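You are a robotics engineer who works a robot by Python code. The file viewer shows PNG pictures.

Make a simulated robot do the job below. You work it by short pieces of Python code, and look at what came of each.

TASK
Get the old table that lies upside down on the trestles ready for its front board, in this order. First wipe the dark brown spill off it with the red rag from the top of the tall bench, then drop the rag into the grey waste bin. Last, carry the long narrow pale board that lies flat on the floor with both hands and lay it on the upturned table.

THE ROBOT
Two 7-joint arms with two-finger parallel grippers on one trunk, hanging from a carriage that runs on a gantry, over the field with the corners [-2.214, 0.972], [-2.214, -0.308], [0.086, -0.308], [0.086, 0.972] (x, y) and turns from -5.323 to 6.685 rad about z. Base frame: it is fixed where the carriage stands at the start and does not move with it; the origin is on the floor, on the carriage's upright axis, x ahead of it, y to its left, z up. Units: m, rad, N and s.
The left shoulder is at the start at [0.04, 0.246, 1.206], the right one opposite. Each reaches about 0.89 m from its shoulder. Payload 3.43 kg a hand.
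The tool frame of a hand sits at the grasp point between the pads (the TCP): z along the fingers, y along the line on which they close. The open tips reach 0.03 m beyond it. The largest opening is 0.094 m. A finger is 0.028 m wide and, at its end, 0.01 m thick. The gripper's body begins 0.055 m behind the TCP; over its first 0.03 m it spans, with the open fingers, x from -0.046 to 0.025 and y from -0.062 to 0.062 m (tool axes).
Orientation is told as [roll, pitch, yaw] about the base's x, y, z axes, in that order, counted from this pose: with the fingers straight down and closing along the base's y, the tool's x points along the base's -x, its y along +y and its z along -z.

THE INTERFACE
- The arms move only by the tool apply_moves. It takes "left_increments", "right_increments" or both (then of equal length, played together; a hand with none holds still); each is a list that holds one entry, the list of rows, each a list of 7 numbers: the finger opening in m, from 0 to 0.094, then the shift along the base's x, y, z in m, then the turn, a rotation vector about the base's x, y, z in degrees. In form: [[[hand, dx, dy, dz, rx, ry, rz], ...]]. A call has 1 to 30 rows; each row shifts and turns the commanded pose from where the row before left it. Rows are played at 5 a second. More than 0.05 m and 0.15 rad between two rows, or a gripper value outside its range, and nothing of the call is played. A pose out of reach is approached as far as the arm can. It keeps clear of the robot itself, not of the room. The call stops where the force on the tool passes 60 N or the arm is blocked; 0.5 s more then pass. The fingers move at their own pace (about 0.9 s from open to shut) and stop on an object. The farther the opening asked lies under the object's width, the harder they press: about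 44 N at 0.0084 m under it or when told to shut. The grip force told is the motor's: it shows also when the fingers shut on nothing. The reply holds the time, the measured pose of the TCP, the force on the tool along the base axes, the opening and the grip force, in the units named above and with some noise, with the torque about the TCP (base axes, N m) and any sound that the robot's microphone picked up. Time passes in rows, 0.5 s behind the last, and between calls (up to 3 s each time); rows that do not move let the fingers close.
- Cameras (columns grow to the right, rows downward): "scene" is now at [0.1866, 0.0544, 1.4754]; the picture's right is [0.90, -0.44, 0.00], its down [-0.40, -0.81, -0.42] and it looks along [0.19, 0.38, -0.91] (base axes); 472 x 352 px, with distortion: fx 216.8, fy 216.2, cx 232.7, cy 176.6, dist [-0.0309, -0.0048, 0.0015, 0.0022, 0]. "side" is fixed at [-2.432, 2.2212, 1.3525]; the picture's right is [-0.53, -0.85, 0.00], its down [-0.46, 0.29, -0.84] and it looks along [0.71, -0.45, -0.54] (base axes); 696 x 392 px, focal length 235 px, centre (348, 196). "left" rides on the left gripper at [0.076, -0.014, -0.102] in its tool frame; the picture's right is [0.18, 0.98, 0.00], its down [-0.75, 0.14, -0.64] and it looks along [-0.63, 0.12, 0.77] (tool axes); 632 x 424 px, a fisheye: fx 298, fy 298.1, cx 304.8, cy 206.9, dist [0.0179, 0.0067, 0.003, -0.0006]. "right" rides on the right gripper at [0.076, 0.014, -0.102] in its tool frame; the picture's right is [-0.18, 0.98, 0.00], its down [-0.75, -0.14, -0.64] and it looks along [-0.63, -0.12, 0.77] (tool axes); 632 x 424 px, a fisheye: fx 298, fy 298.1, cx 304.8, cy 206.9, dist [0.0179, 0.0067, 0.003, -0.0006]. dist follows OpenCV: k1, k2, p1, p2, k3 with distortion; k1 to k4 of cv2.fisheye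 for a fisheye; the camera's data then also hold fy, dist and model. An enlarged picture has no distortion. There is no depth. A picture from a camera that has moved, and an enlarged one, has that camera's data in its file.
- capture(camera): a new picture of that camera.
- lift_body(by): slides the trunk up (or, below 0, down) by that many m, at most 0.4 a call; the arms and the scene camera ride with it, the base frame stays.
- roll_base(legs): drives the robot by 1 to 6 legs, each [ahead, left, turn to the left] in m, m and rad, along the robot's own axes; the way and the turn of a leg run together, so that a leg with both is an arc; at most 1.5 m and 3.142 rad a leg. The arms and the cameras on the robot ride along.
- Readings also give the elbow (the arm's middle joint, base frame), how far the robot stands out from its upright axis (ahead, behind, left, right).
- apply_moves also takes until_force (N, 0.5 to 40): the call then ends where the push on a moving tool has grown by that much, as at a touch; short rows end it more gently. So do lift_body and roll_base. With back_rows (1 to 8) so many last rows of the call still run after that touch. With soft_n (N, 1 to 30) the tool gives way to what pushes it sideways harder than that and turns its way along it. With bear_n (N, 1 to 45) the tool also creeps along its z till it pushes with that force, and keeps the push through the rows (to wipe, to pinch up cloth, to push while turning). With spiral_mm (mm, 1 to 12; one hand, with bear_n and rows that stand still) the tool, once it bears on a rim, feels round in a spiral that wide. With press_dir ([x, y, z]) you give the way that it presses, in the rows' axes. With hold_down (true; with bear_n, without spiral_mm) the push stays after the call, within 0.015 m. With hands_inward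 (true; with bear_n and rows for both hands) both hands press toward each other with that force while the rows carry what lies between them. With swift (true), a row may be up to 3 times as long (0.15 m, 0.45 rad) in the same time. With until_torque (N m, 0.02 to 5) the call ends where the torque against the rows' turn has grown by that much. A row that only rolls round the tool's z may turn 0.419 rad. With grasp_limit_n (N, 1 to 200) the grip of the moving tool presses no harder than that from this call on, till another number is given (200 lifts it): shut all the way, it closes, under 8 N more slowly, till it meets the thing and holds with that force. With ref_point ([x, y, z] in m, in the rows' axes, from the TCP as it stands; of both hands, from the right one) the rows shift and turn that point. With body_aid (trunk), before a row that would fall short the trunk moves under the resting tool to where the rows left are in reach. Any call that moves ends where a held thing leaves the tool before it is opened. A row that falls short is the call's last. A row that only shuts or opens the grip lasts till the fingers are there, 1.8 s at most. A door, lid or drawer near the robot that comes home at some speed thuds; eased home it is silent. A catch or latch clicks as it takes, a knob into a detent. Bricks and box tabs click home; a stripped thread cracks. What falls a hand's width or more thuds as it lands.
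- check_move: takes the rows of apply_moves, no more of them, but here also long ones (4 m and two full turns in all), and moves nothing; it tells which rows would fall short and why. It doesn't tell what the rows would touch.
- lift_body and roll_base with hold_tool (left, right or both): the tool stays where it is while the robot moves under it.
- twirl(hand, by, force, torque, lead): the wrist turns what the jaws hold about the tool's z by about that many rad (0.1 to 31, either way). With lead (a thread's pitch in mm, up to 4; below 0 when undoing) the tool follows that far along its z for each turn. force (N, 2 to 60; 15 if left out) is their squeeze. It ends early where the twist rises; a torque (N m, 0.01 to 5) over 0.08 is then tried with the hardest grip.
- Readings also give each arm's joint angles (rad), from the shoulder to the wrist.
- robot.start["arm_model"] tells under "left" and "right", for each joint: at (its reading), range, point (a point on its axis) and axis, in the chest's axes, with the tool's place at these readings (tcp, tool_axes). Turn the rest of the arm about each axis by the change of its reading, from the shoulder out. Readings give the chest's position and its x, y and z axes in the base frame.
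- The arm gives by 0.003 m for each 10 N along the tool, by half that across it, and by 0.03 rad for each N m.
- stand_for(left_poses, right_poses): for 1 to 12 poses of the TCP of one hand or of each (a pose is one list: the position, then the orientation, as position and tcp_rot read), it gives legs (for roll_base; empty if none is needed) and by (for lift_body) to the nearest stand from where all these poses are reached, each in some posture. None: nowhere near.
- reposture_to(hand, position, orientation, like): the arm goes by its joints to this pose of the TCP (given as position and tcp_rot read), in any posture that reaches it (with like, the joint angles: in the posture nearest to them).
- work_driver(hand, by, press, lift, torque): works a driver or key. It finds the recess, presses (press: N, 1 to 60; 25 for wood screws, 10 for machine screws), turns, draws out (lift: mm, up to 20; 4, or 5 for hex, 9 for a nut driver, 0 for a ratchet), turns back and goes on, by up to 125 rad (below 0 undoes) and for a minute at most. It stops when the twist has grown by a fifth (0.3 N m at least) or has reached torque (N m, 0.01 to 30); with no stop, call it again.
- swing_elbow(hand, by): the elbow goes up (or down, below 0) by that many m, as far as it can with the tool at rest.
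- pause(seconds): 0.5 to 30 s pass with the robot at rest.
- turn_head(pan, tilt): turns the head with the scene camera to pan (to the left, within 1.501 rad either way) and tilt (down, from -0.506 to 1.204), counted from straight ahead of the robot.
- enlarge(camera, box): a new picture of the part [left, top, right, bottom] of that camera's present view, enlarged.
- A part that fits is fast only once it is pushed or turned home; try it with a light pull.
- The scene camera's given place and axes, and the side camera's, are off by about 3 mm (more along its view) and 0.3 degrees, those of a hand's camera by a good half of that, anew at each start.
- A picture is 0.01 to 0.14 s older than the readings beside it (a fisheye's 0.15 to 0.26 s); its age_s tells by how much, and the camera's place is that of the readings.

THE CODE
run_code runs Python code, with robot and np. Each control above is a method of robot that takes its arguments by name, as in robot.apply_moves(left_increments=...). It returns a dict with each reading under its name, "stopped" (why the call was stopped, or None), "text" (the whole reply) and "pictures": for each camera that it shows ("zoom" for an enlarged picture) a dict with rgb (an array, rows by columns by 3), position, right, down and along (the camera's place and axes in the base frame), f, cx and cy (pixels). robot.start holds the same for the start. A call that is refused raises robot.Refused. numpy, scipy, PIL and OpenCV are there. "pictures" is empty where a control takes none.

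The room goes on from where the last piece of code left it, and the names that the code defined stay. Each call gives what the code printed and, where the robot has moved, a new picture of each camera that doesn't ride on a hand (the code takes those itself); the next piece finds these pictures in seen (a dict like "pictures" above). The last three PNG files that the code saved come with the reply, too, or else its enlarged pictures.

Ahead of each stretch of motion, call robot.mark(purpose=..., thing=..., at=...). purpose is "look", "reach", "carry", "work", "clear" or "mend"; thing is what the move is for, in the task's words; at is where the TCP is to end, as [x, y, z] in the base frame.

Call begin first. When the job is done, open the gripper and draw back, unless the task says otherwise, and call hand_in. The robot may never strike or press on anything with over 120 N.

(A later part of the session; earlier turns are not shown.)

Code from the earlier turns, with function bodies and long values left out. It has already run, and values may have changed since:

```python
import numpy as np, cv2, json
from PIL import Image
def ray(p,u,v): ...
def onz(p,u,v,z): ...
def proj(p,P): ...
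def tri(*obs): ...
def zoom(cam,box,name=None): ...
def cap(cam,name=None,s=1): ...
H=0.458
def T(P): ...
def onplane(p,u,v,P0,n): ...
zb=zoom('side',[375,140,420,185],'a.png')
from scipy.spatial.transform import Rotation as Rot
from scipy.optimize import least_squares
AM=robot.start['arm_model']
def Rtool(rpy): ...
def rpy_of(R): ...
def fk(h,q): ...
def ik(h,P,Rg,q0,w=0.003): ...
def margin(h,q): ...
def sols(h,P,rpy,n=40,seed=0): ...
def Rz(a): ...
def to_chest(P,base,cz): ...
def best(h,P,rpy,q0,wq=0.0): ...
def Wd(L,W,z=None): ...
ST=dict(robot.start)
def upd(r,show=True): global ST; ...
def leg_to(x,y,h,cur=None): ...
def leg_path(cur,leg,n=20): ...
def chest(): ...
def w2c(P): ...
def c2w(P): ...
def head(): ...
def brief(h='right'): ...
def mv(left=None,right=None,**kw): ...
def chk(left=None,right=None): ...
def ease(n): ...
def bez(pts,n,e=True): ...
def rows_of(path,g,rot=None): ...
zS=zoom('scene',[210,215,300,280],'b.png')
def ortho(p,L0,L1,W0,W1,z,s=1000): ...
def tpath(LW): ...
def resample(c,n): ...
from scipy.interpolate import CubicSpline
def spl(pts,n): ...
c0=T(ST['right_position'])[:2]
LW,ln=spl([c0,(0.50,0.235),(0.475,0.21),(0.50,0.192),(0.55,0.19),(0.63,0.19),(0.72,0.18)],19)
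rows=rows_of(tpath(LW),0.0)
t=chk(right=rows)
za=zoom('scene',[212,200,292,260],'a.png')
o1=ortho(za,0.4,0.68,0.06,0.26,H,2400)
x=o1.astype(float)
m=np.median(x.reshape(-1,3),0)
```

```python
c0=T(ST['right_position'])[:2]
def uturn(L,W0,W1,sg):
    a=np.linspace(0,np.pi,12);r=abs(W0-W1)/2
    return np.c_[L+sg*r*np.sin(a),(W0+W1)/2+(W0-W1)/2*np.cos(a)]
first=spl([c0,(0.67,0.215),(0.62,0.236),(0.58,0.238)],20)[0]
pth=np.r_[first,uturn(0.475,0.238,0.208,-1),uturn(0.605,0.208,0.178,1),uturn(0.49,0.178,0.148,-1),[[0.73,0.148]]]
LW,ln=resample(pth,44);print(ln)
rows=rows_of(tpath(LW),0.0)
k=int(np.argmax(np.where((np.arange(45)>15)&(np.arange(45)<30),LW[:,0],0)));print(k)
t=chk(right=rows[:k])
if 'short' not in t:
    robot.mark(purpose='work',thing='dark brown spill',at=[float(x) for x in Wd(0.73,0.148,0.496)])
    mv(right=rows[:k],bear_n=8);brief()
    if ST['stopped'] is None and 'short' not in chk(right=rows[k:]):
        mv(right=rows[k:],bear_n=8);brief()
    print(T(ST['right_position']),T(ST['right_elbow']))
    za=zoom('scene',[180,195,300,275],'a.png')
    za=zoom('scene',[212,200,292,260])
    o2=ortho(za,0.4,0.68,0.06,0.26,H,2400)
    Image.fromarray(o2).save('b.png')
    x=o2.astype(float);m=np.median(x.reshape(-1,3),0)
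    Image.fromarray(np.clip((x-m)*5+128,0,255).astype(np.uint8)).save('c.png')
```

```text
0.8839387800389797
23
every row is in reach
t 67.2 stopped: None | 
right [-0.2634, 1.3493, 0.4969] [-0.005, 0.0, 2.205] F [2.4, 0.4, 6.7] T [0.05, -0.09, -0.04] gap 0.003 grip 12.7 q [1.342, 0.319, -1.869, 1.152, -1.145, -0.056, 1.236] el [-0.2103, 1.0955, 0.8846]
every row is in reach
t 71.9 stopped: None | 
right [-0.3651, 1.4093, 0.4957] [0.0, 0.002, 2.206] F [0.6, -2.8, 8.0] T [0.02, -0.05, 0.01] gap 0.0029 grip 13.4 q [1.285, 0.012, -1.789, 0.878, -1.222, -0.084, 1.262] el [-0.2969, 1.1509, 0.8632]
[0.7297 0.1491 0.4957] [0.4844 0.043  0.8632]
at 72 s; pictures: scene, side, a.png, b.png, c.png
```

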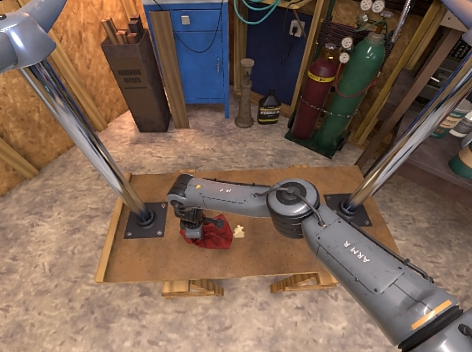

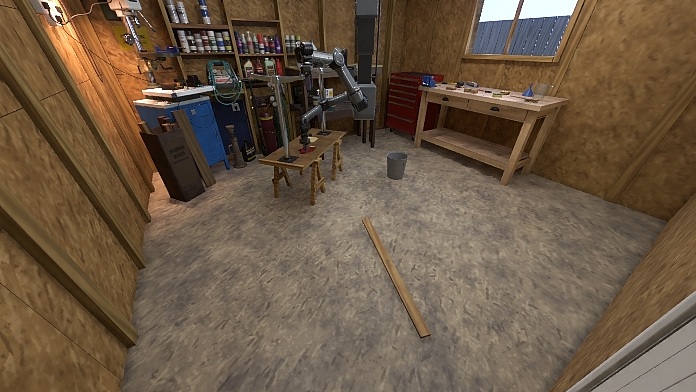

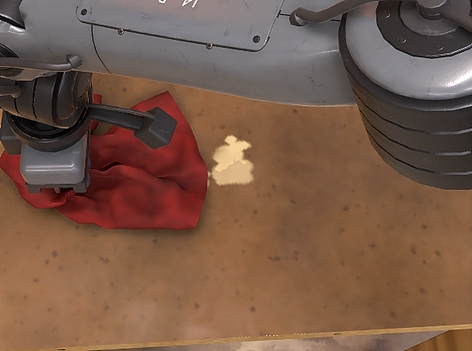

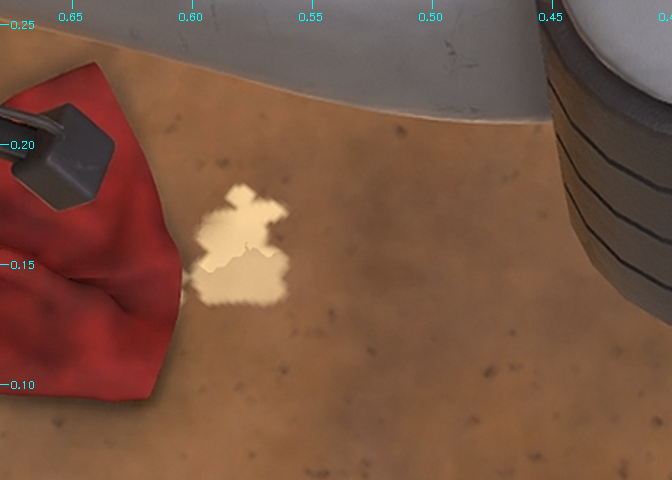

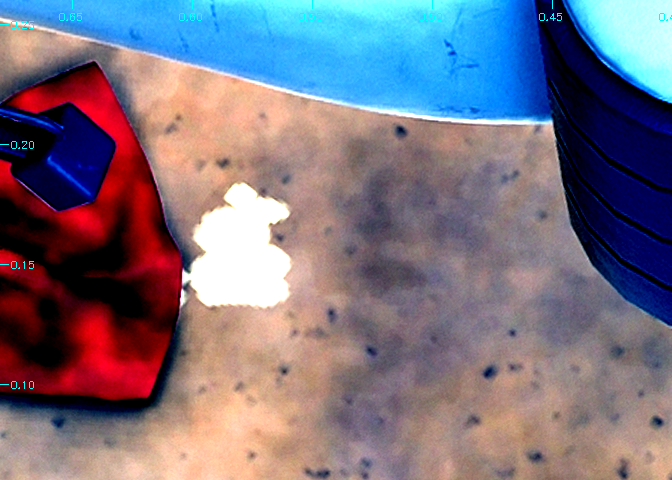

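```python
P0=np.array(ST['right_position']);P1=Wd(0.70,0.08,0.70)
rows=rows_of(bez([P0,P0+[0,0,0.14],P1],10),0.0)
q,e=best('right',w2c(P1),[0,0,2.207-head()],ST['right_joint angles']);print(w2c(P1),q,e,T(c2w(fk('right',q)[2][3])))
t=chk(right=rows)
if 'short' not in t:
    robot.mark(purpose='carry',thing='red rag',at=[-0.592,0.386,0.42])
    mv(right=rows);brief();print(T(ST['right_position']),T(ST['right_elbow']))
    za=zoom('scene',[150,170,320,290],'a.png')
    o2=ortho(za,0.35,0.85,0.02,0.36,H,1400)
    x=o2.astype(float);m=np.median(x.reshape(-1,3),0)
    Image.fromarray(np.clip((x-m)*4+128,0,255).astype(np.uint8)).save('b.png')
    _=zoom('side',[285,125,335,160],'c.png')
```

```text
[ 0.4697 -0.0304 -0.2663] [ 1.9457  0.1703 -2.0673  1.6967 -1.1002  0.3144  1.8883] 3.173380529242903e-05 [0.4315 0.0615 1.0767]
every row is in reach
t 74.3 stopped: None | 
right [-0.4032, 1.3425, 0.6973] [0.002, -0.001, 2.208] F [0.0, -0.6, 0.0] T [0.0, -0.01, 0.03] gap 0.0029 grip 12.5 q [1.845, 0.208, -1.939, 1.676, -1.234, 0.234, 1.838] el [-0.2381, 1.1224, 1.0497]
[0.7008 0.0779 0.6973] [0.4257 0.0716 1.0497]
at 76 s; pictures: scene, side, a.png, b.png, c.png
```

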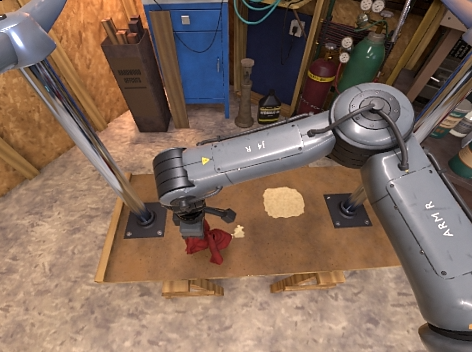

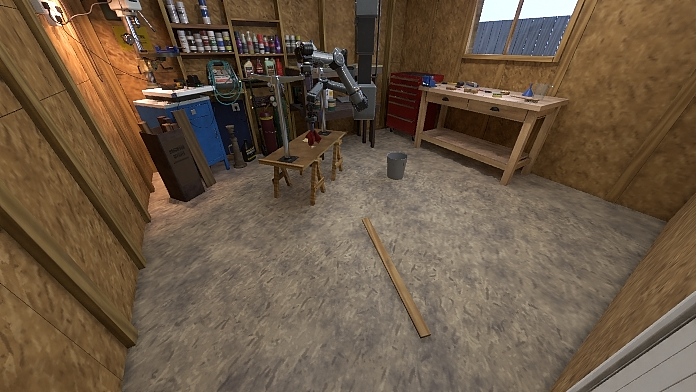

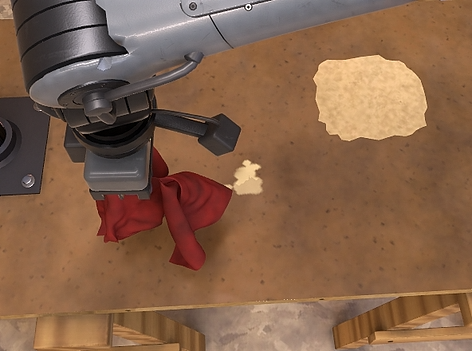

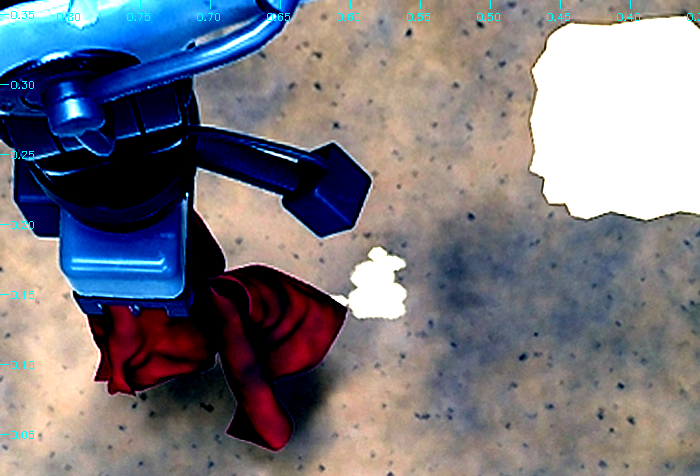

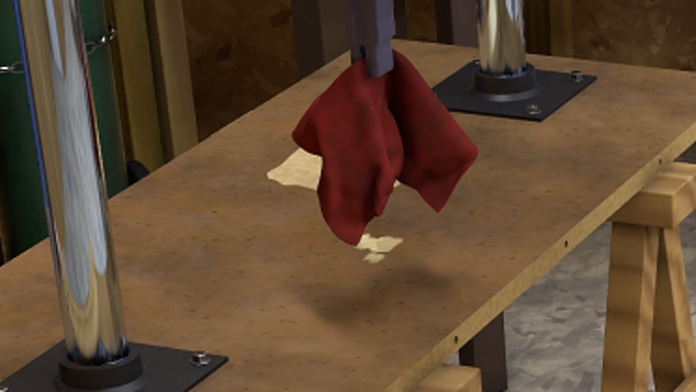

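```python
za=zoom('scene',[212,192,292,252],'a.png')
o2=ortho(za,0.42,0.66,0.08,0.29,H,2000);o0=ortho(zS,0.42,0.66,0.08,0.29,H,2000)
def chroma(o):
    x=cv2.GaussianBlur(o.astype(float),(0,0),2)+1;c=x[...,2]/x[...,0];m=np.median(c)
    return np.repeat(np.clip((c-m)*900+128,0,255).astype(np.uint8)[...,None],3,2)
Image.fromarray(np.r_[np.concatenate([o0,o2],1),np.concatenate([chroma(o0),chroma(o2)],1)]).save('b.png')
pr=cap('right','c.png')
```

```text
at 79 s; pictures: a.png, b.png, c.png
```

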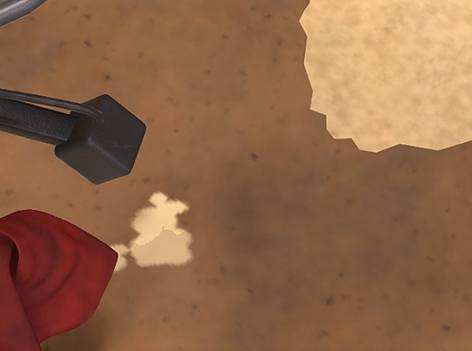

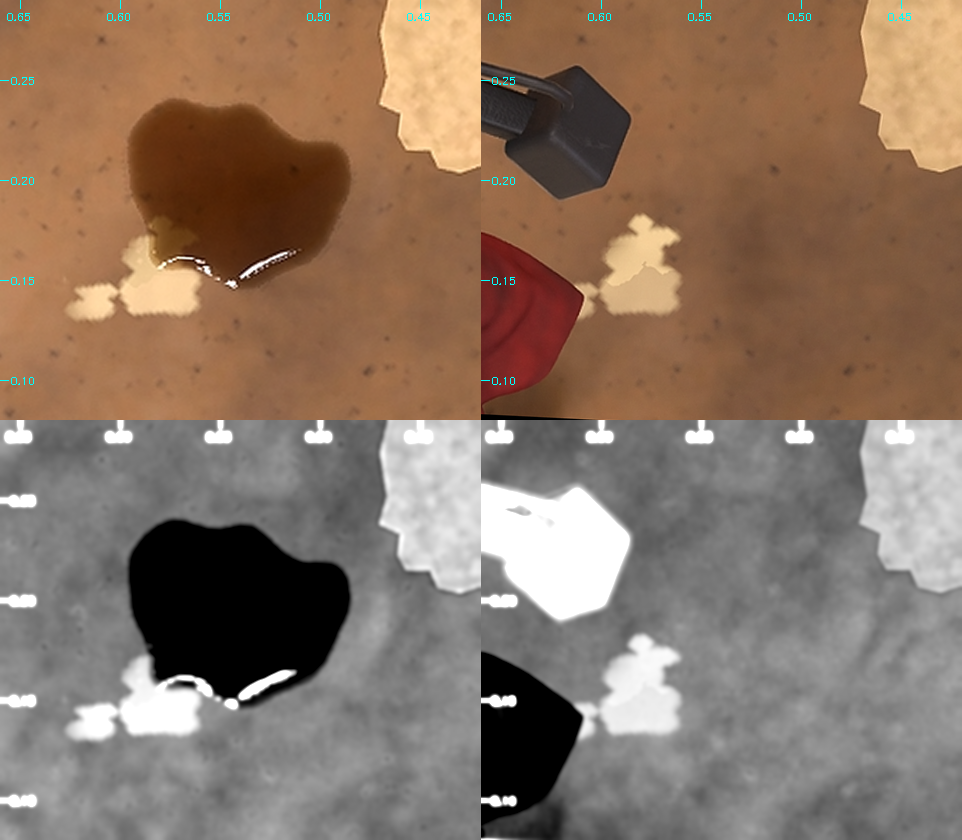

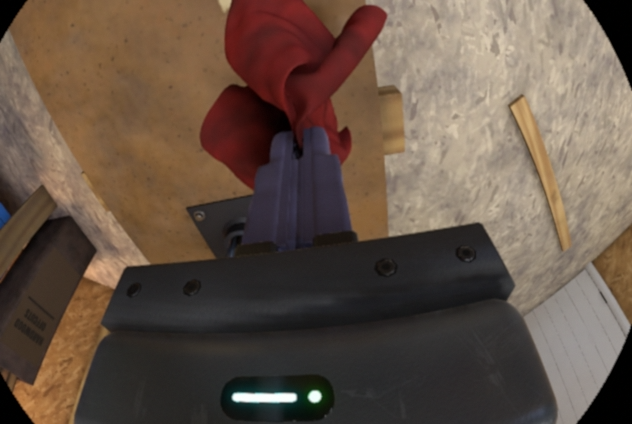

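```python
sd=robot.start['pictures']['side']
print('light bench legs',onz(sd,504,184,0),onz(sd,417,147,0))
cur=np.array(ST['robot x, y, heading'])
l1=leg_to(-1.10,0.45,0.7)
lh=w2c(ST['left_position']);re=w2c(ST['right_elbow']);rh=w2c(ST['right_position'])
for b in leg_path(cur,l1,7):
    print(b,[T(Rz(b[2])@x+[b[0],b[1],0])[:2] for x in (lh,re,rh)])
robot.mark(purpose='carry',thing='red rag',at=[-0.592,0.386,0.36])
upd(robot.roll_base(legs=[l1]),False);brief();print(ST['robot x, y, heading'],ST['chest position'])
pr=cap('right','c.png')
_=zoom('side',[280,125,340,165],'b.png')
```

```text
light bench legs [-1.3995 -0.553   0.    ] [-0.0349 -0.5663  0.    ]
[-0.6722  0.9577  1.016 ] [array([ 1.1483, -0.1722]), array([0.4218, 0.0721]), array([0.6969, 0.0784])]
[-0.732   0.8641  0.9633] [array([ 1.1004, -0.2466]), array([ 0.3621, -0.0409]), array([ 0.6364, -0.0202])]
[-0.7967  0.7737  0.9107] [array([ 1.0565, -0.3235]), array([ 0.3083, -0.1569]), array([ 0.5812, -0.1218])]
[-0.866   0.6869  0.858 ] [array([ 1.0166, -0.4026]), array([ 0.2608, -0.2756]), array([ 0.5315, -0.2261])]
[-0.9398  0.6039  0.8053] [array([ 0.981 , -0.4836]), array([ 0.2196, -0.3966]), array([ 0.4872, -0.333 ])]
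[-1.0179  0.5248  0.7527] [array([ 0.9498, -0.5664]), array([ 0.1848, -0.5197]), array([ 0.4487, -0.442 ])]
[-1.1   0.45  0.7 ] [array([ 0.9229, -0.6508]), array([ 0.1565, -0.6444]), array([ 0.416 , -0.5529])]
t 82.9 stopped: None | 
right [-0.7231, 0.7289, 0.6951] [0.001, -0.003, 1.859] F [-1.4, -0.3, 0.5] T [0.01, -0.03, 0.0] gap 0.0029 grip 12.9 q [1.843, 0.206, -1.939, 1.674, -1.234, 0.234, 1.834] el [-0.6393, 0.4686, 1.0464]
[-1.1078, 0.4618, 0.674] [-1.1077, 0.4616, 0.9668]
at 84 s; pictures: scene, side, c.png, b.png
```

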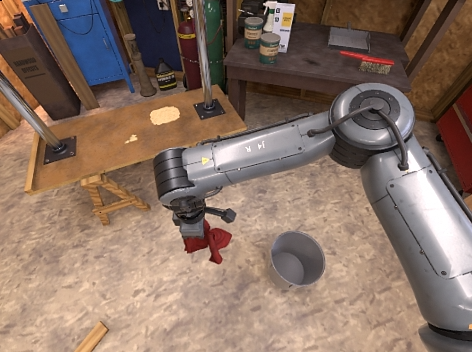

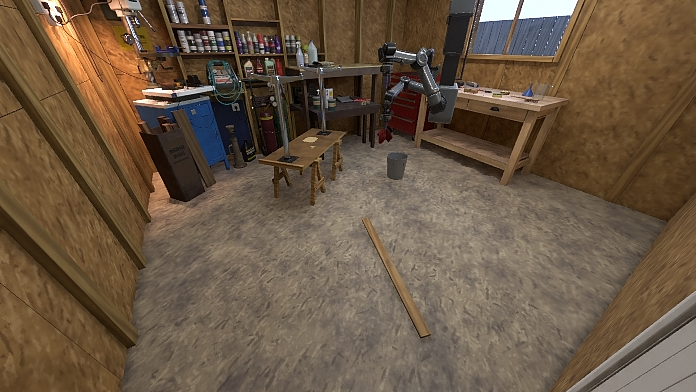

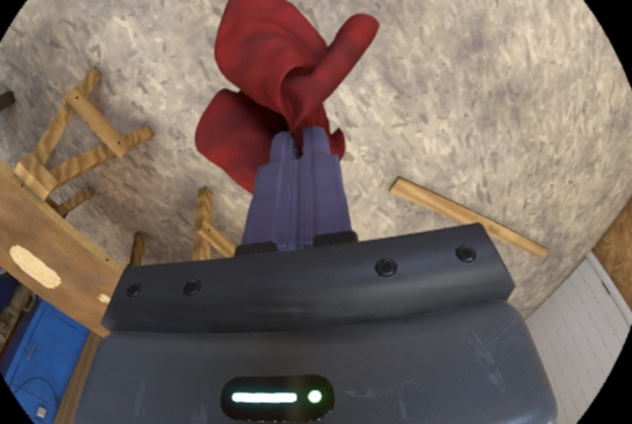

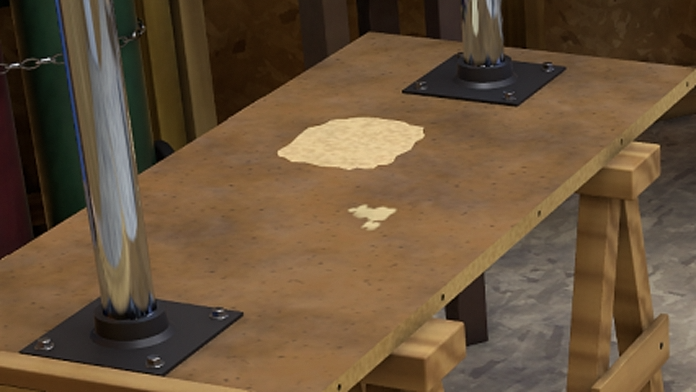

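```python
p=seen['scene']
zbin=zoom('scene',[255,220,340,300])
im=zbin['rgb'].copy();a=np.linspace(0,2*np.pi,40)
for u,v in proj(zbin,np.c_[-0.592+0.119*np.cos(a),0.386+0.119*np.sin(a),0.27+0*a]): cv2.circle(im,(int(u),int(v)),1,(255,0,0),-1)
Image.fromarray(im).save('a.png')
zrg=zoom('side',[365,110,410,155]);im=zrg['rgb'].copy()
for u,v in proj(zrg,[np.array(ST['right_position'])-[0,0,d] for d in np.arange(0,0.25,0.05)]): cv2.circle(im,(int(u),int(v)),2,(0,255,0),-1)
Image.fromarray(im).save('b.png')
zbe=zoom('scene',[60,305,125,352],'c.png')
P0=np.array(ST['right_position']);P1=np.array([-0.592,0.386,0.35])
rows=rows_of(bez([P0,[P1[0],P1[1],0.70],[P1[0],P1[1],0.62],P1],22),0.0);print(np.linalg.norm(rows[:,1:4],axis=1).max())
t=chk(right=rows)
```

```text
0.040566544349419226
every row is in reach
at 88 s; pictures: scene, side, a.png, b.png, c.png
```

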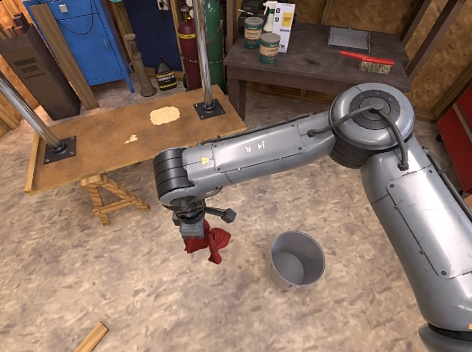

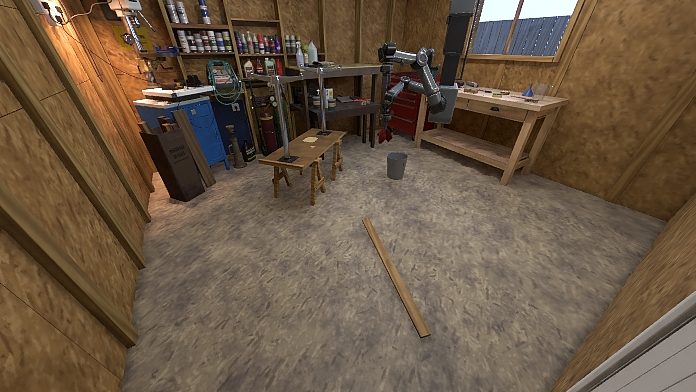

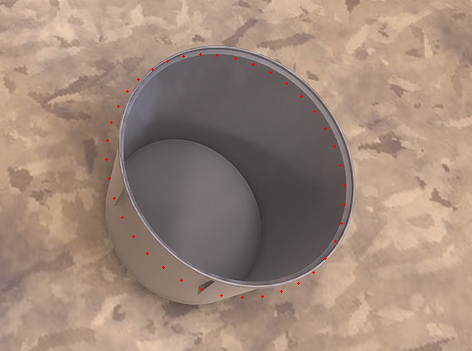

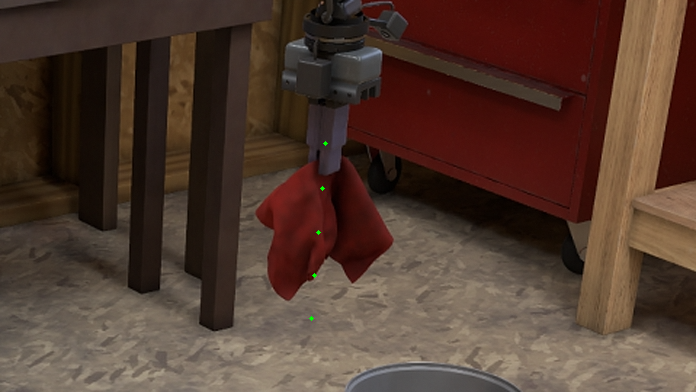

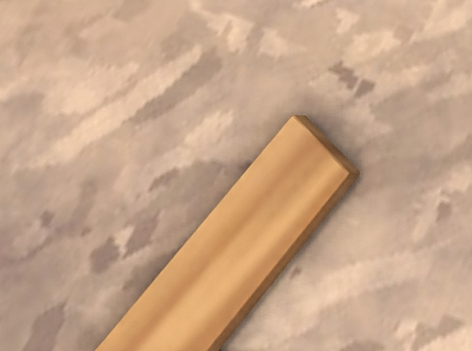

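```python
obs=[(zbin,u,v) for u,v in [(118,145),(213,46),(357,190),(262,288),(150,72),(320,100),(165,243),(330,257)]]+[(zb,u,v) for u,v in [(258,130),(440,144),(345,101),(345,176)]]
s=least_squares(lambda x:[np.linalg.norm(onz(p_,u,v,x[2])[:2]-x[:2])-x[3] for p_,u,v in obs],[-0.59,0.386,0.27,0.12]);print(s.x,np.abs(s.fun).max())
binc=s.x
P0=np.array(ST['right_position']);P1=np.array([binc[0],binc[1],binc[2]+0.07])
rows=rows_of(bez([P0,[P1[0],P1[1],0.70],[P1[0],P1[1],0.66],P1],24),0.0)
if 'short' not in chk(right=rows):
    robot.mark(purpose='carry',thing='red rag',at=[float(x) for x in P1])
    mv(right=rows);brief()
    cap('right','a.png');_=zoom('side',[372,130,422,185],'b.png')
```

```text
[-0.5773  0.3736  0.2627  0.1209] 0.006814456962432117
every row is in reach
t 94.4 stopped: None | 
right [-0.5774, 0.3743, 0.3342] [0.001, -0.003, 1.859] F [-0.7, 0.5, -0.2] T [-0.01, 0.0, 0.03] gap 0.0029 grip 12.6 q [1.072, 0.892, -2.138, 1.403, -0.579, -0.164, 0.897] el [-0.6165, 0.2264, 0.8378]
at 96 s; pictures: scene, side, a.png, b.png
```

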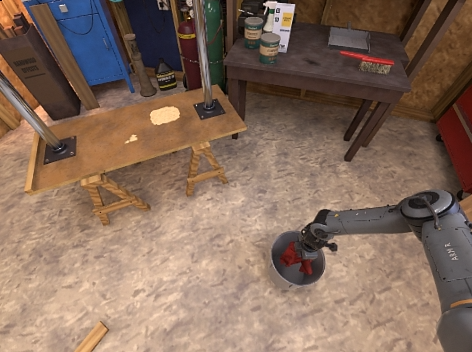

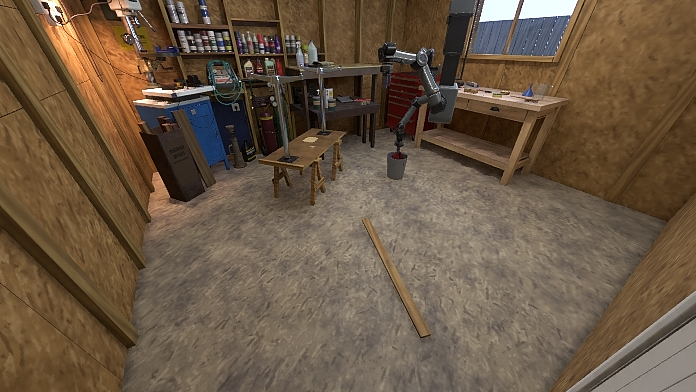

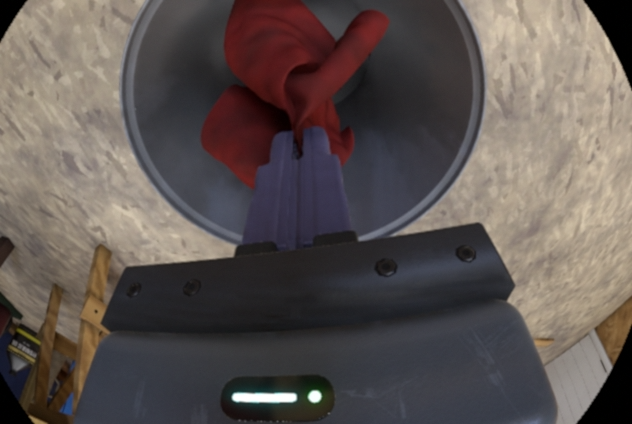

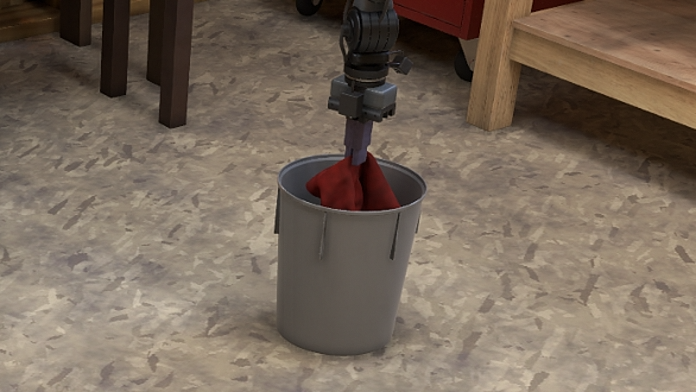

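```python
robot.mark(purpose='clear',thing='red rag',at=[float(x) for x in P1])
mv(right=[[0.094,0,0,0,0,0,0]]);brief()
cap('right','a.png');_=zoom('scene',[255,215,350,300],'b.png')
zbd=zoom('side',[340,205,450,345],'c.png')
```

```text
t 97.5 stopped: None | 
right [-0.5774, 0.3744, 0.3341] [0.003, -0.001, 1.863] F [0.6, 0.1, -0.5] T [-0.02, 0.04, 0.01] gap 0.094 grip 0.1 q [1.072, 0.892, -2.138, 1.403, -0.578, -0.164, 0.897] el [-0.6165, 0.2264, 0.8378]
at 98 s; pictures: scene, side, a.png, b.png, c.png
```

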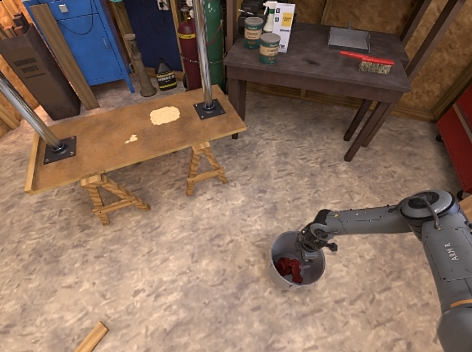

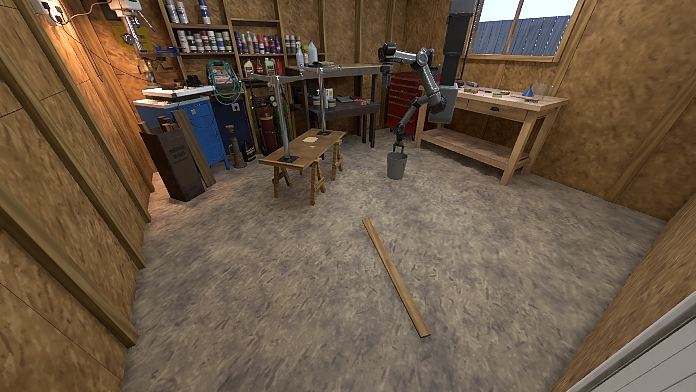

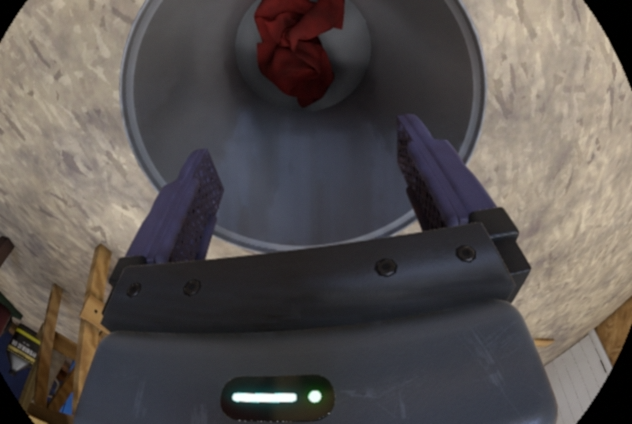

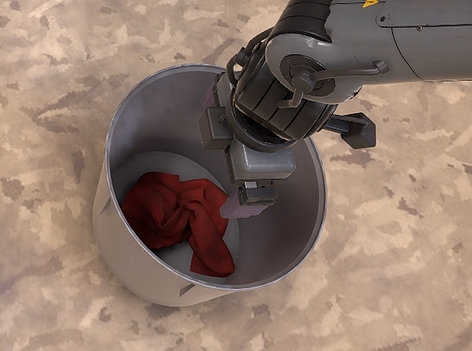

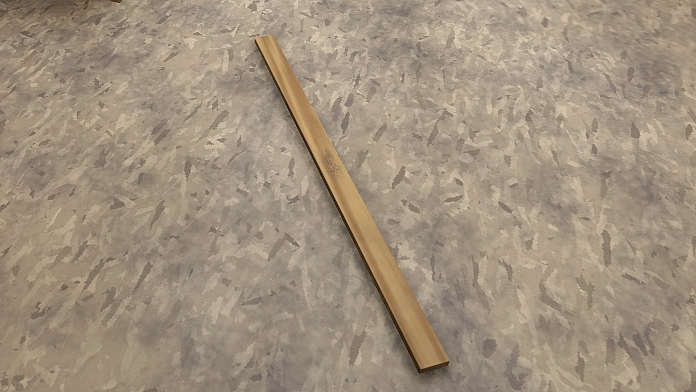

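```python
ze1=zoom('side',[352,208,382,232],'a.png');ze2=zoom('side',[405,315,445,345],'b.png')
print(tri((zbe,293,115),(zbd,255,38)),tri((zbe,351,173),(zbd,271,35)))
print([onz(zbe,*uv,0.018) for uv in [(293,115),(351,173)]],[onz(zbe,*uv,0.0) for uv in [(303,116),(360,172)]])
print([onz(zbd,*uv,0.018) for uv in [(255,38),(271,35),(449,361),(420,369)]])
q0=np.array(ST['left_joint angles'])
def dev(h,q0,q1):
    Ps=np.array([fk(h,q0+(q1-q0)*s)[0] for s in np.linspace(0,1,25)]);a,b=Ps[0],Ps[-1];u=(b-a)/np.linalg.norm(b-a)
    t=np.clip((Ps-a)@u,0,np.linalg.norm(b-a));return np.linalg.norm(Ps-a-t[:,None]*u,axis=1).max(),Ps[:,2].min()-min(a[2],b[2])
np.set_printoptions(precision=2)
for yaw in [-np.pi/2,np.pi/2]:
    print(yaw)
    for mg,q,el in sols('left',(0.41,0.24,-0.45),[0,0,yaw],36): print(round(mg,2),q,el,np.round(dev('left',q0,q),2))
np.set_printoptions(precision=4)
```

```text
(array([-1.0631,  1.2115,  0.0132]), [0.0012513898174179854, 0.0012513898174179763]) (array([-1.0794,  1.1543,  0.011 ]), [0.002496870584572678, 0.002496870584572813])
[array([-1.0617,  1.2101,  0.018 ]), array([-1.0802,  1.1492,  0.018 ])] [array([-1.0625,  1.2118,  0.    ]), array([-1.0804,  1.1516,  0.    ])]
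[array([-1.0692,  1.2146,  0.018 ]), array([-1.0842,  1.1612,  0.018 ]), array([-2.1046,  1.4767,  0.018 ]), array([-2.0849,  1.5361,  0.018 ])]
-1.5707963267948966
0.19 [ 1.68  0.65 -2.37  1.88 -0.84 -0.12  1.15] [0.32 0.43 0.01] [0.58 0.  ]
0.22 [ 1.22  0.82 -1.7   1.82 -1.25 -0.32  0.96] [ 0.28  0.47 -0.09] [0.45 0.  ]
0.18 [ 1.17  0.83 -1.63  1.82 -1.28 -0.35  0.95] [ 0.27  0.47 -0.1 ] [0.44 0.  ]
0.07 [ 1.    0.82 -1.4   1.8  -1.4  -0.42  0.9 ] [ 0.26  0.47 -0.13] [0.4 0. ]
0.02 [ 0.94  0.81 -1.31  1.79 -1.45 -0.46  0.89] [ 0.25  0.47 -0.14] [0.39 0.  ]
0.01 [ 0.93  0.81 -1.29  1.79 -1.45 -0.46  0.89] [ 0.25  0.47 -0.15] [0.39 0.  ]
0.0 [ 0.91  0.81 -1.27  1.79 -1.47 -0.47  0.88] [ 0.25  0.47 -0.15] [0.38 0.  ]
0.0 [ 0.91  0.81 -1.27  1.79 -1.47 -0.47  0.88] [ 0.25  0.47 -0.15] [0.38 0.  ]
0.0 [ 0.91  0.81 -1.27  1.79 -1.47 -0.47  0.88] [ 0.25  0.47 -0.15] [0.38 0.  ]
0.0 [ 0.91  0.81 -1.27  1.79 -1.47 -0.47  0.88] [ 0.25  0.47 -0.15] [0.38 0.  ]
0.08 [ 0.03  0.23 -0.32  1.89  0.71 -1.92 -1.93] [ 0.08  0.31 -0.33] [0.3 0. ]
0.11 [-0.02  0.14 -0.2   1.91  0.43 -1.89 -1.78] [ 0.06  0.29 -0.34] [0.3 0. ]
0.13 [-0.04  0.04 -0.07  1.92  0.13 -1.88 -1.62] [ 0.06  0.26 -0.34] [0.3 0. ]
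0.12 [-0.03 -0.1   0.12  1.92 -0.32 -1.89 -1.38] [ 0.06  0.21 -0.34] [0.29 0.  ]
0.1 [-0.01 -0.17  0.21  1.91 -0.53 -1.9  -1.27] [ 0.07  0.19 -0.34] [0.29 0.  ]
0.1 [-0.   -0.19  0.24  1.9  -0.6  -1.91 -1.24] [ 0.07  0.19 -0.33] [0.29 0.  ]
0.0 [ 0.13 -0.38  0.52  1.84 -1.15 -2.01 -0.97] [ 0.11  0.13 -0.31] [0.29 0.  ]
1.5707963267948966
0.2 [ 1.19  0.83 -1.65  1.82 -1.27 -0.34 -2.19] [ 0.27  0.47 -0.1 ] [0.45 0.  ]
0.04 [ 0.97  0.82 -1.35  1.79 -1.42 -0.44 -2.25] [ 0.25  0.47 -0.14] [0.39 0.  ]
0.01 [ 0.92  0.81 -1.29  1.79 -1.45 -0.46 -2.26] [ 0.25  0.47 -0.15] [0.38 0.  ]
0.0 [ 0.91  0.81 -1.27  1.79 -1.47 -0.47 -2.26] [ 0.25  0.47 -0.15] [0.38 0.  ]
0.0 [ 0.14  0.38 -0.55  1.84  1.14 -2.01  1.01] [ 0.11  0.36 -0.31] [0.31 0.  ]
0.07 [ 0.05  0.27 -0.37  1.88  0.82 -1.94  1.16] [ 0.08  0.32 -0.33] [0.3 0. ]
0.08 [ 0.04  0.25 -0.35  1.89  0.78 -1.93  1.18] [ 0.08  0.32 -0.33] [0.3 0. ]
0.09 [ 0.02  0.22 -0.3   1.9   0.67 -1.92  1.24] [ 0.08  0.31 -0.33] [0.3 0. ]
0.12 [-0.02  0.12 -0.17  1.91  0.38 -1.89  1.39] [ 0.06  0.28 -0.34] [0.3 0. ]
0.12 [-0.03  0.09 -0.14  1.92  0.29 -1.89  1.43] [ 0.06  0.27 -0.34] [0.3 0. ]
0.12 [-0.04  0.08 -0.11  1.92  0.24 -1.88  1.46] [ 0.06  0.27 -0.34] [0.3 0. ]
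0.13 [-0.04 -0.01 -0.    1.92 -0.04 -1.88  1.61] [ 0.06  0.24 -0.34] [0.3 0. ]
0.13 [-0.04 -0.03  0.02  1.92 -0.08 -1.88  1.63] [ 0.06  0.24 -0.34] [0.3 0. ]
0.12 [-0.04 -0.06  0.06  1.92 -0.2  -1.88  1.69] [ 0.06  0.23 -0.34] [0.3 0. ]
0.12 [-0.04 -0.07  0.08  1.92 -0.23 -1.88  1.71] [ 0.06  0.22 -0.34] [0.3 0. ]
0.12 [-0.04 -0.08  0.08  1.92 -0.24 -1.88  1.71] [ 0.06  0.22 -0.34] [0.3 0. ]
0.12 [-0.03 -0.1   0.12  1.92 -0.33 -1.89  1.76] [ 0.06  0.21 -0.34] [0.29 0.  ]
0.1 [-0.01 -0.18  0.22  1.9  -0.56 -1.91  1.88] [ 0.07  0.19 -0.33] [0.29 0.  ]
0.08 [ 0.02 -0.23  0.29  1.89 -0.72 -1.92  1.96] [ 0.08  0.18 -0.33] [0.29 0.  ]
at 98 s; pictures: a.png, b.png
```

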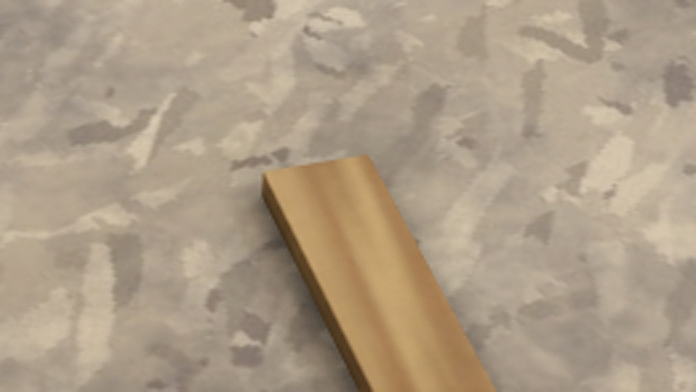

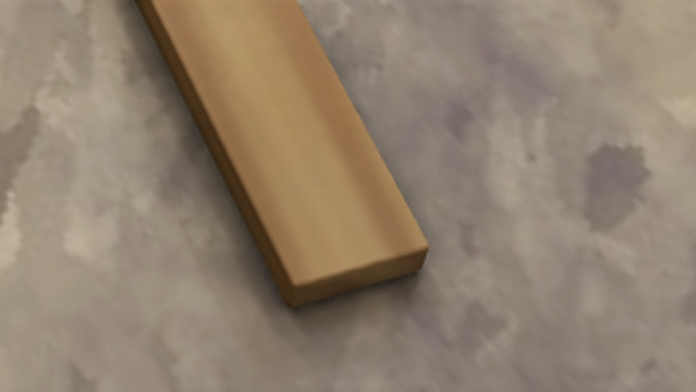

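```python
bc=np.array([-1.583,1.3435,0]);hB=1.2635
nB=np.array([np.cos(hB),np.sin(hB),0]);uB=np.array([-np.sin(hB),np.cos(hB),0])
st=bc-0.41*nB
l1=leg_to(st[0],st[1],hB);print(leg_path(ST['robot x, y, heading'],l1,6))
robot.mark(purpose='reach',thing='long narrow pale board',at=[float(x) for x in bc-0.24*uB+[0,0,0.034]])
upd(robot.roll_base(legs=[l1]),False);brief('both');print(ST['robot x, y, heading'],ST['chest position'],head())
```

```text
[[-1.1112  0.4653  0.666 ]
 [-1.2052  0.59    0.7855]
 [-1.3135  0.7026  0.905 ]
 [-1.4344  0.8015  1.0245]
 [-1.5662  0.8852  1.144 ]
 [-1.707   0.9527  1.2635]]
t 102.1 stopped: None | 
left [-2.0414, 1.464, 1.1393] [0.001, 0.002, 1.263] F [-0.2, 0.3, 0.7] T [0.01, 0.03, 0.0] gap 0.0941 grip 0.1 q [2.644, -0.094, 2.265, 1.25, -1.461, 2.007, 0.899] el [-1.8601, 1.232, 1.254]
right [-1.2114, 1.1741, 0.3337] [0.0, -0.003, 2.458] F [-0.4, -0.2, -0.3] T [0.02, 0.0, 0.03] gap 0.094 grip 0.1 q [1.072, 0.892, -2.138, 1.403, -0.579, -0.164, 0.897] el [-1.1576, 1.026, 0.8386]
[-1.6969, 0.95, 1.269] [-1.6996, 0.9502, 0.9662] 1.264541053310006
at 102 s; pictures: scene, side
```

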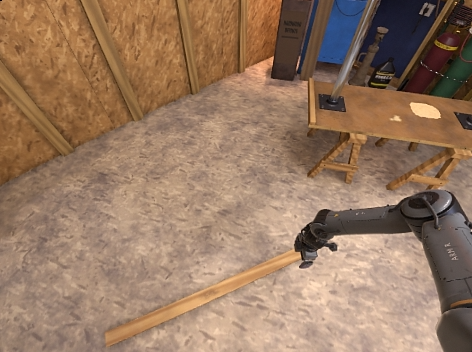

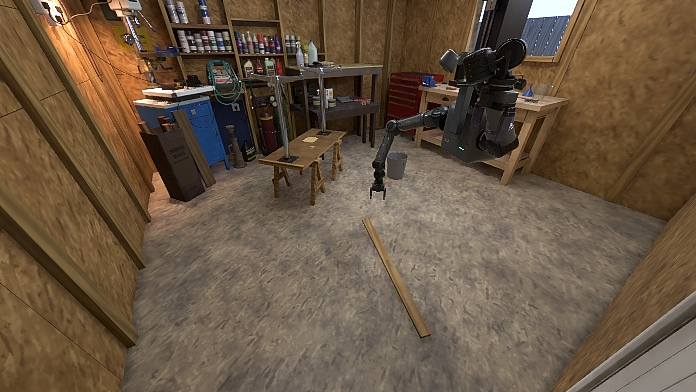

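```python
p=seen['scene']
zb2=zoom('scene',[90,230,310,352]);im=zb2['rgb'].copy()
for s_ in np.linspace(-0.537,0.537,21):
    for w in (-0.0315,0.0315):
        u,v=proj(zb2,bc+s_*uB+w*nB+[0,0,0.018])[0];cv2.circle(im,(int(round(u)),int(round(v))),1,(255,0,0),-1)
Image.fromarray(im).resize((944,704),Image.BICUBIC).save('a.png')
ze3=zoom('scene',[92,312,146,352],'b.png')
def ik3(h,P,rpy,q0,j3):
    rg=np.array(AM[h]['range']);Rg=Rtool(rpy)
    def f(q):
        p,R,_=fk(h,q);return np.r_[p-P,0.3*Rot.from_matrix(R@Rg.T).as_rotvec(),0.02*(q[2]-j3)]
    s=least_squares(f,np.clip(q0,rg[:,0]+.01,rg[:,1]-.01),bounds=(rg[:,0],rg[:,1]));return s.x,np.linalg.norm(s.fun[:6])
np.set_printoptions(precision=2)
for z in [-0.61,-0.64,-0.68]:
  for j3 in [0,-0.3,-0.6,-1.0]:
    for h,sg in [('left',1),('right',-1)]:
        q,e=ik3(h,np.array([0.413,sg*0.24,z]),[0,0,-sg*np.pi/2],[0.2,0.1,j3,1.3,j3,-1.2,0],j3)
        print(z,h,q,round(e,4),fk(h,q)[2][3],np.round(dev(h,np.array(ST[h+'_joint angles']),q),2))
np.set_printoptions(precision=4)
```

```text
-0.61 left [-0.01  0.07 -0.    1.44 -0.49 -1.41 -1.08] 0.0 [ 0.07  0.27 -0.34] [0.35 0.  ]
-0.61 right [-0.01  0.07 -0.    1.44 -0.49 -1.41 -1.08] 0.0 [ 0.07 -0.27 -0.34] [ 0.19 -0.  ]
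-0.61 left [ 0.18  0.34 -0.3   1.31 -1.14 -1.16 -0.21] 0.0 [ 0.13  0.35 -0.31] [0.35 0.  ]
-0.61 right [ 0.18  0.34 -0.3   1.31 -1.14 -1.16 -0.21] 0.0 [ 0.13 -0.35 -0.31] [ 0.07 -0.  ]
-0.61 left [ 0.31  0.48 -0.6   1.3  -1.18 -0.95  0.05] 0.0 [ 0.16  0.39 -0.29] [0.37 0.  ]
-0.61 right [ 0.31  0.48 -0.6   1.3  -1.18 -0.95  0.05] 0.0 [ 0.16 -0.39 -0.29] [ 0.03 -0.  ]
-0.61 left [ 0.51  0.6  -1.    1.32 -1.12 -0.72  0.29] 0.0 [ 0.2   0.42 -0.25] [0.4 0. ]
-0.61 right [ 0.51  0.6  -1.    1.32 -1.12 -0.72  0.29] 0.0 [ 0.2  -0.42 -0.25] [ 0.01 -0.  ]
-0.64 left [-0.   -0.06 -0.    1.35  0.25 -1.34 -1.82] 0.0 [ 0.07  0.23 -0.34] [0.38 0.  ]
-0.64 right [-0.   -0.06 -0.    1.35  0.25 -1.34 -1.81] 0.0 [ 0.07 -0.23 -0.34] [0.27 0.  ]
-0.64 left [ 0.15  0.31 -0.3   1.24 -0.92 -1.14 -0.43] 0.0 [ 0.12  0.34 -0.32] [0.37 0.  ]
-0.64 right [ 0.15  0.31 -0.3   1.24 -0.92 -1.14 -0.43] 0.0 [ 0.12 -0.34 -0.32] [0.09 0.  ]
-0.64 left [ 0.29  0.45 -0.6   1.21 -1.03 -0.94 -0.11] 0.0 [ 0.15  0.38 -0.29] [0.39 0.  ]
-0.64 right [ 0.29  0.45 -0.6   1.21 -1.03 -0.94 -0.11] 0.0 [ 0.15 -0.38 -0.29] [0.04 0.  ]
-0.64 left [ 0.49  0.56 -1.    1.21 -1.02 -0.71  0.17] 0.0 [ 0.2   0.4  -0.26] [0.42 0.  ]
-0.64 right [ 0.49  0.56 -1.    1.21 -1.02 -0.71  0.17] 0.0 [ 0.2  -0.4  -0.26] [0.02 0.  ]
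-0.68 left [ 0.04 -0.02 -0.    1.18  0.07 -1.22 -1.63] 0.0 [ 0.08  0.24 -0.34] [0.4 0. ]
-0.68 right [ 0.04 -0.02 -0.    1.18  0.07 -1.22 -1.63] 0.0 [ 0.08 -0.24 -0.34] [0.26 0.  ]
-0.68 left [ 0.14  0.26 -0.3   1.11 -0.65 -1.09 -0.7 ] 0.0 [ 0.12  0.32 -0.32] [0.4 0. ]
-0.68 right [ 0.15  0.25 -0.3   1.11 -0.65 -1.09 -0.7 ] 0.0 [ 0.12 -0.32 -0.32] [0.12 0.  ]
-0.68 left [ 0.28  0.39 -0.6   1.06 -0.84 -0.91 -0.31] 0.0 [ 0.15  0.36 -0.3 ] [0.41 0.  ]
-0.68 right [ 0.28  0.39 -0.6   1.06 -0.84 -0.91 -0.32] 0.0 [ 0.15 -0.36 -0.3 ] [0.07 0.  ]
-0.68 left [ 0.47  0.49 -1.    1.05 -0.89 -0.68  0.02] 0.0 [ 0.2   0.38 -0.27] [0.44 0.  ]
-0.68 right [ 0.47  0.48 -1.    1.04 -0.89 -0.68  0.02] 0.0 [ 0.2  -0.38 -0.27] [0.04 0.  ]
at 102 s; pictures: a.png, b.png
```

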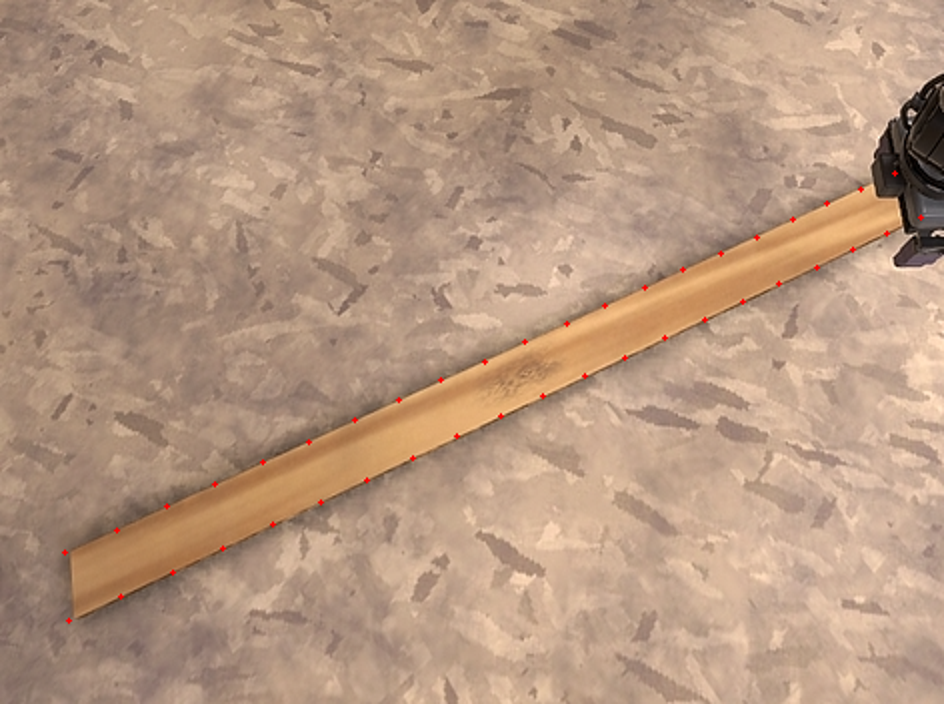

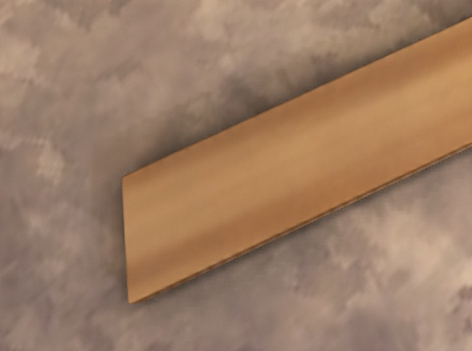

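```python
print([onz(ze3,*uv,0.018) for uv in [(122,177),(128,301)]])
bc=np.array([-1.5815,1.343,0])
G={'left':bc+0.24*uB,'right':bc-0.24*uB};YW={'left':hB-np.pi/2,'right':hB+np.pi/2}
QG={}
for h in ['right','left']:
    P=G[h]+[0,0,0.346]
    q,e=ik3(h,w2c(P),[0,0,YW[h]-head()],[0.3,0.47,-0.6,1.3,-1.1,-0.95,0],-0.6);QG[h]=q;print(h,q,e)
    robot.mark(purpose='reach',thing='long narrow pale board',at=[float(x) for x in G[h]+[0,0,0.034]])
    try:
        upd(robot.reposture_to(hand=h,position=[float(x) for x in P],orientation=[0,0,float(YW[h])],like=[float(x) for x in q]),False);brief(h)
    except robot.Refused as e: print('refused',e)
```

```text
[array([-2.0801,  1.5331,  0.018 ]), array([-2.0989,  1.4748,  0.018 ])]
right [ 0.2941  0.4623 -0.6     1.2815 -1.1257 -0.9624  0.0054] 1.001407045277376e-08
t 105.8 stopped: None | 
right [-1.3534, 1.2714, 0.3457] [-0.003, 0.002, 2.83] F [1.0, -0.1, 0.1] T [0.0, 0.05, 0.05] gap 0.094 grip 0.2 q [0.298, 0.468, -0.614, 1.283, -1.121, -0.955, 0.014] el [-1.2893, 0.9832, 0.6759]
left [ 0.2951  0.4844 -0.6     1.2816 -1.1273 -0.9412 -0.0018] 4.128745945677846e-12
t 114.5 stopped: None | 
left [-1.8096, 1.4159, 0.3464] [0.002, -0.001, -0.304] F [-1.1, 0.0, -0.8] T [-0.03, 0.03, 0.0] gap 0.0941 grip 0.0 q [0.304, 0.494, -0.62, 1.283, -1.127, -0.925, 0.016] el [-2.025, 1.2165, 0.6822]
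at 115 s; pictures: scene, side
```

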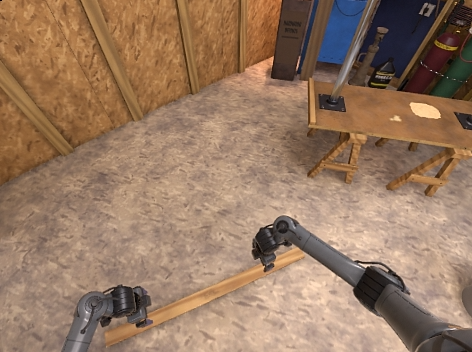

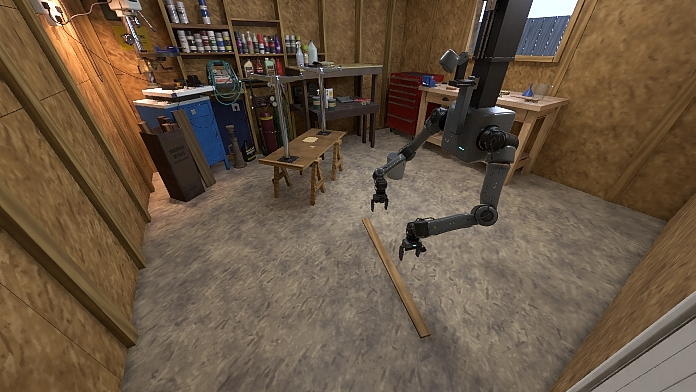

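```python
robot.mark(purpose='reach',thing='long narrow pale board',at=[float(x) for x in G['right']+[0,0,0.034]])
upd(robot.lift_body(by=-0.265),False);brief('both')
PH={}
for h,nm in [('left','a.png'),('right','b.png')]:
    p=cap(h);PH[h]=p;im=p['rgb'].copy()
    for s_ in np.linspace(-0.535,0.535,54):
        for w in (-0.031,0.031):
            P=bc+s_*uB+w*nB+[0,0,0.018]
            if (P-p['position'])@p['along']>0.03:
                u,v=proj(p,P)[0];cv2.circle(im,(int(round(u)),int(round(v))),1,(255,0,0),-1)
    Image.fromarray(im).save(nm)
```

```text
t 118.2 stopped: None | 
left [-1.8101, 1.4163, 0.0804] [0.002, -0.002, -0.302] F [-0.3, -0.5, -0.6] T [0.02, 0.0, 0.0] gap 0.0941 grip 0.0 q [0.302, 0.489, -0.613, 1.281, -1.126, -0.93, 0.009] el [-2.0244, 1.2147, 0.4161]
right [-1.3529, 1.2698, 0.081] [-0.003, 0.002, 2.83] F [0.5, -0.1, -0.2] T [-0.02, 0.03, 0.0] gap 0.094 grip 0.1 q [0.298, 0.469, -0.613, 1.285, -1.124, -0.955, 0.016] el [-1.2866, 0.9826, 0.413]
at 118 s; pictures: scene, side, a.png, b.png
```

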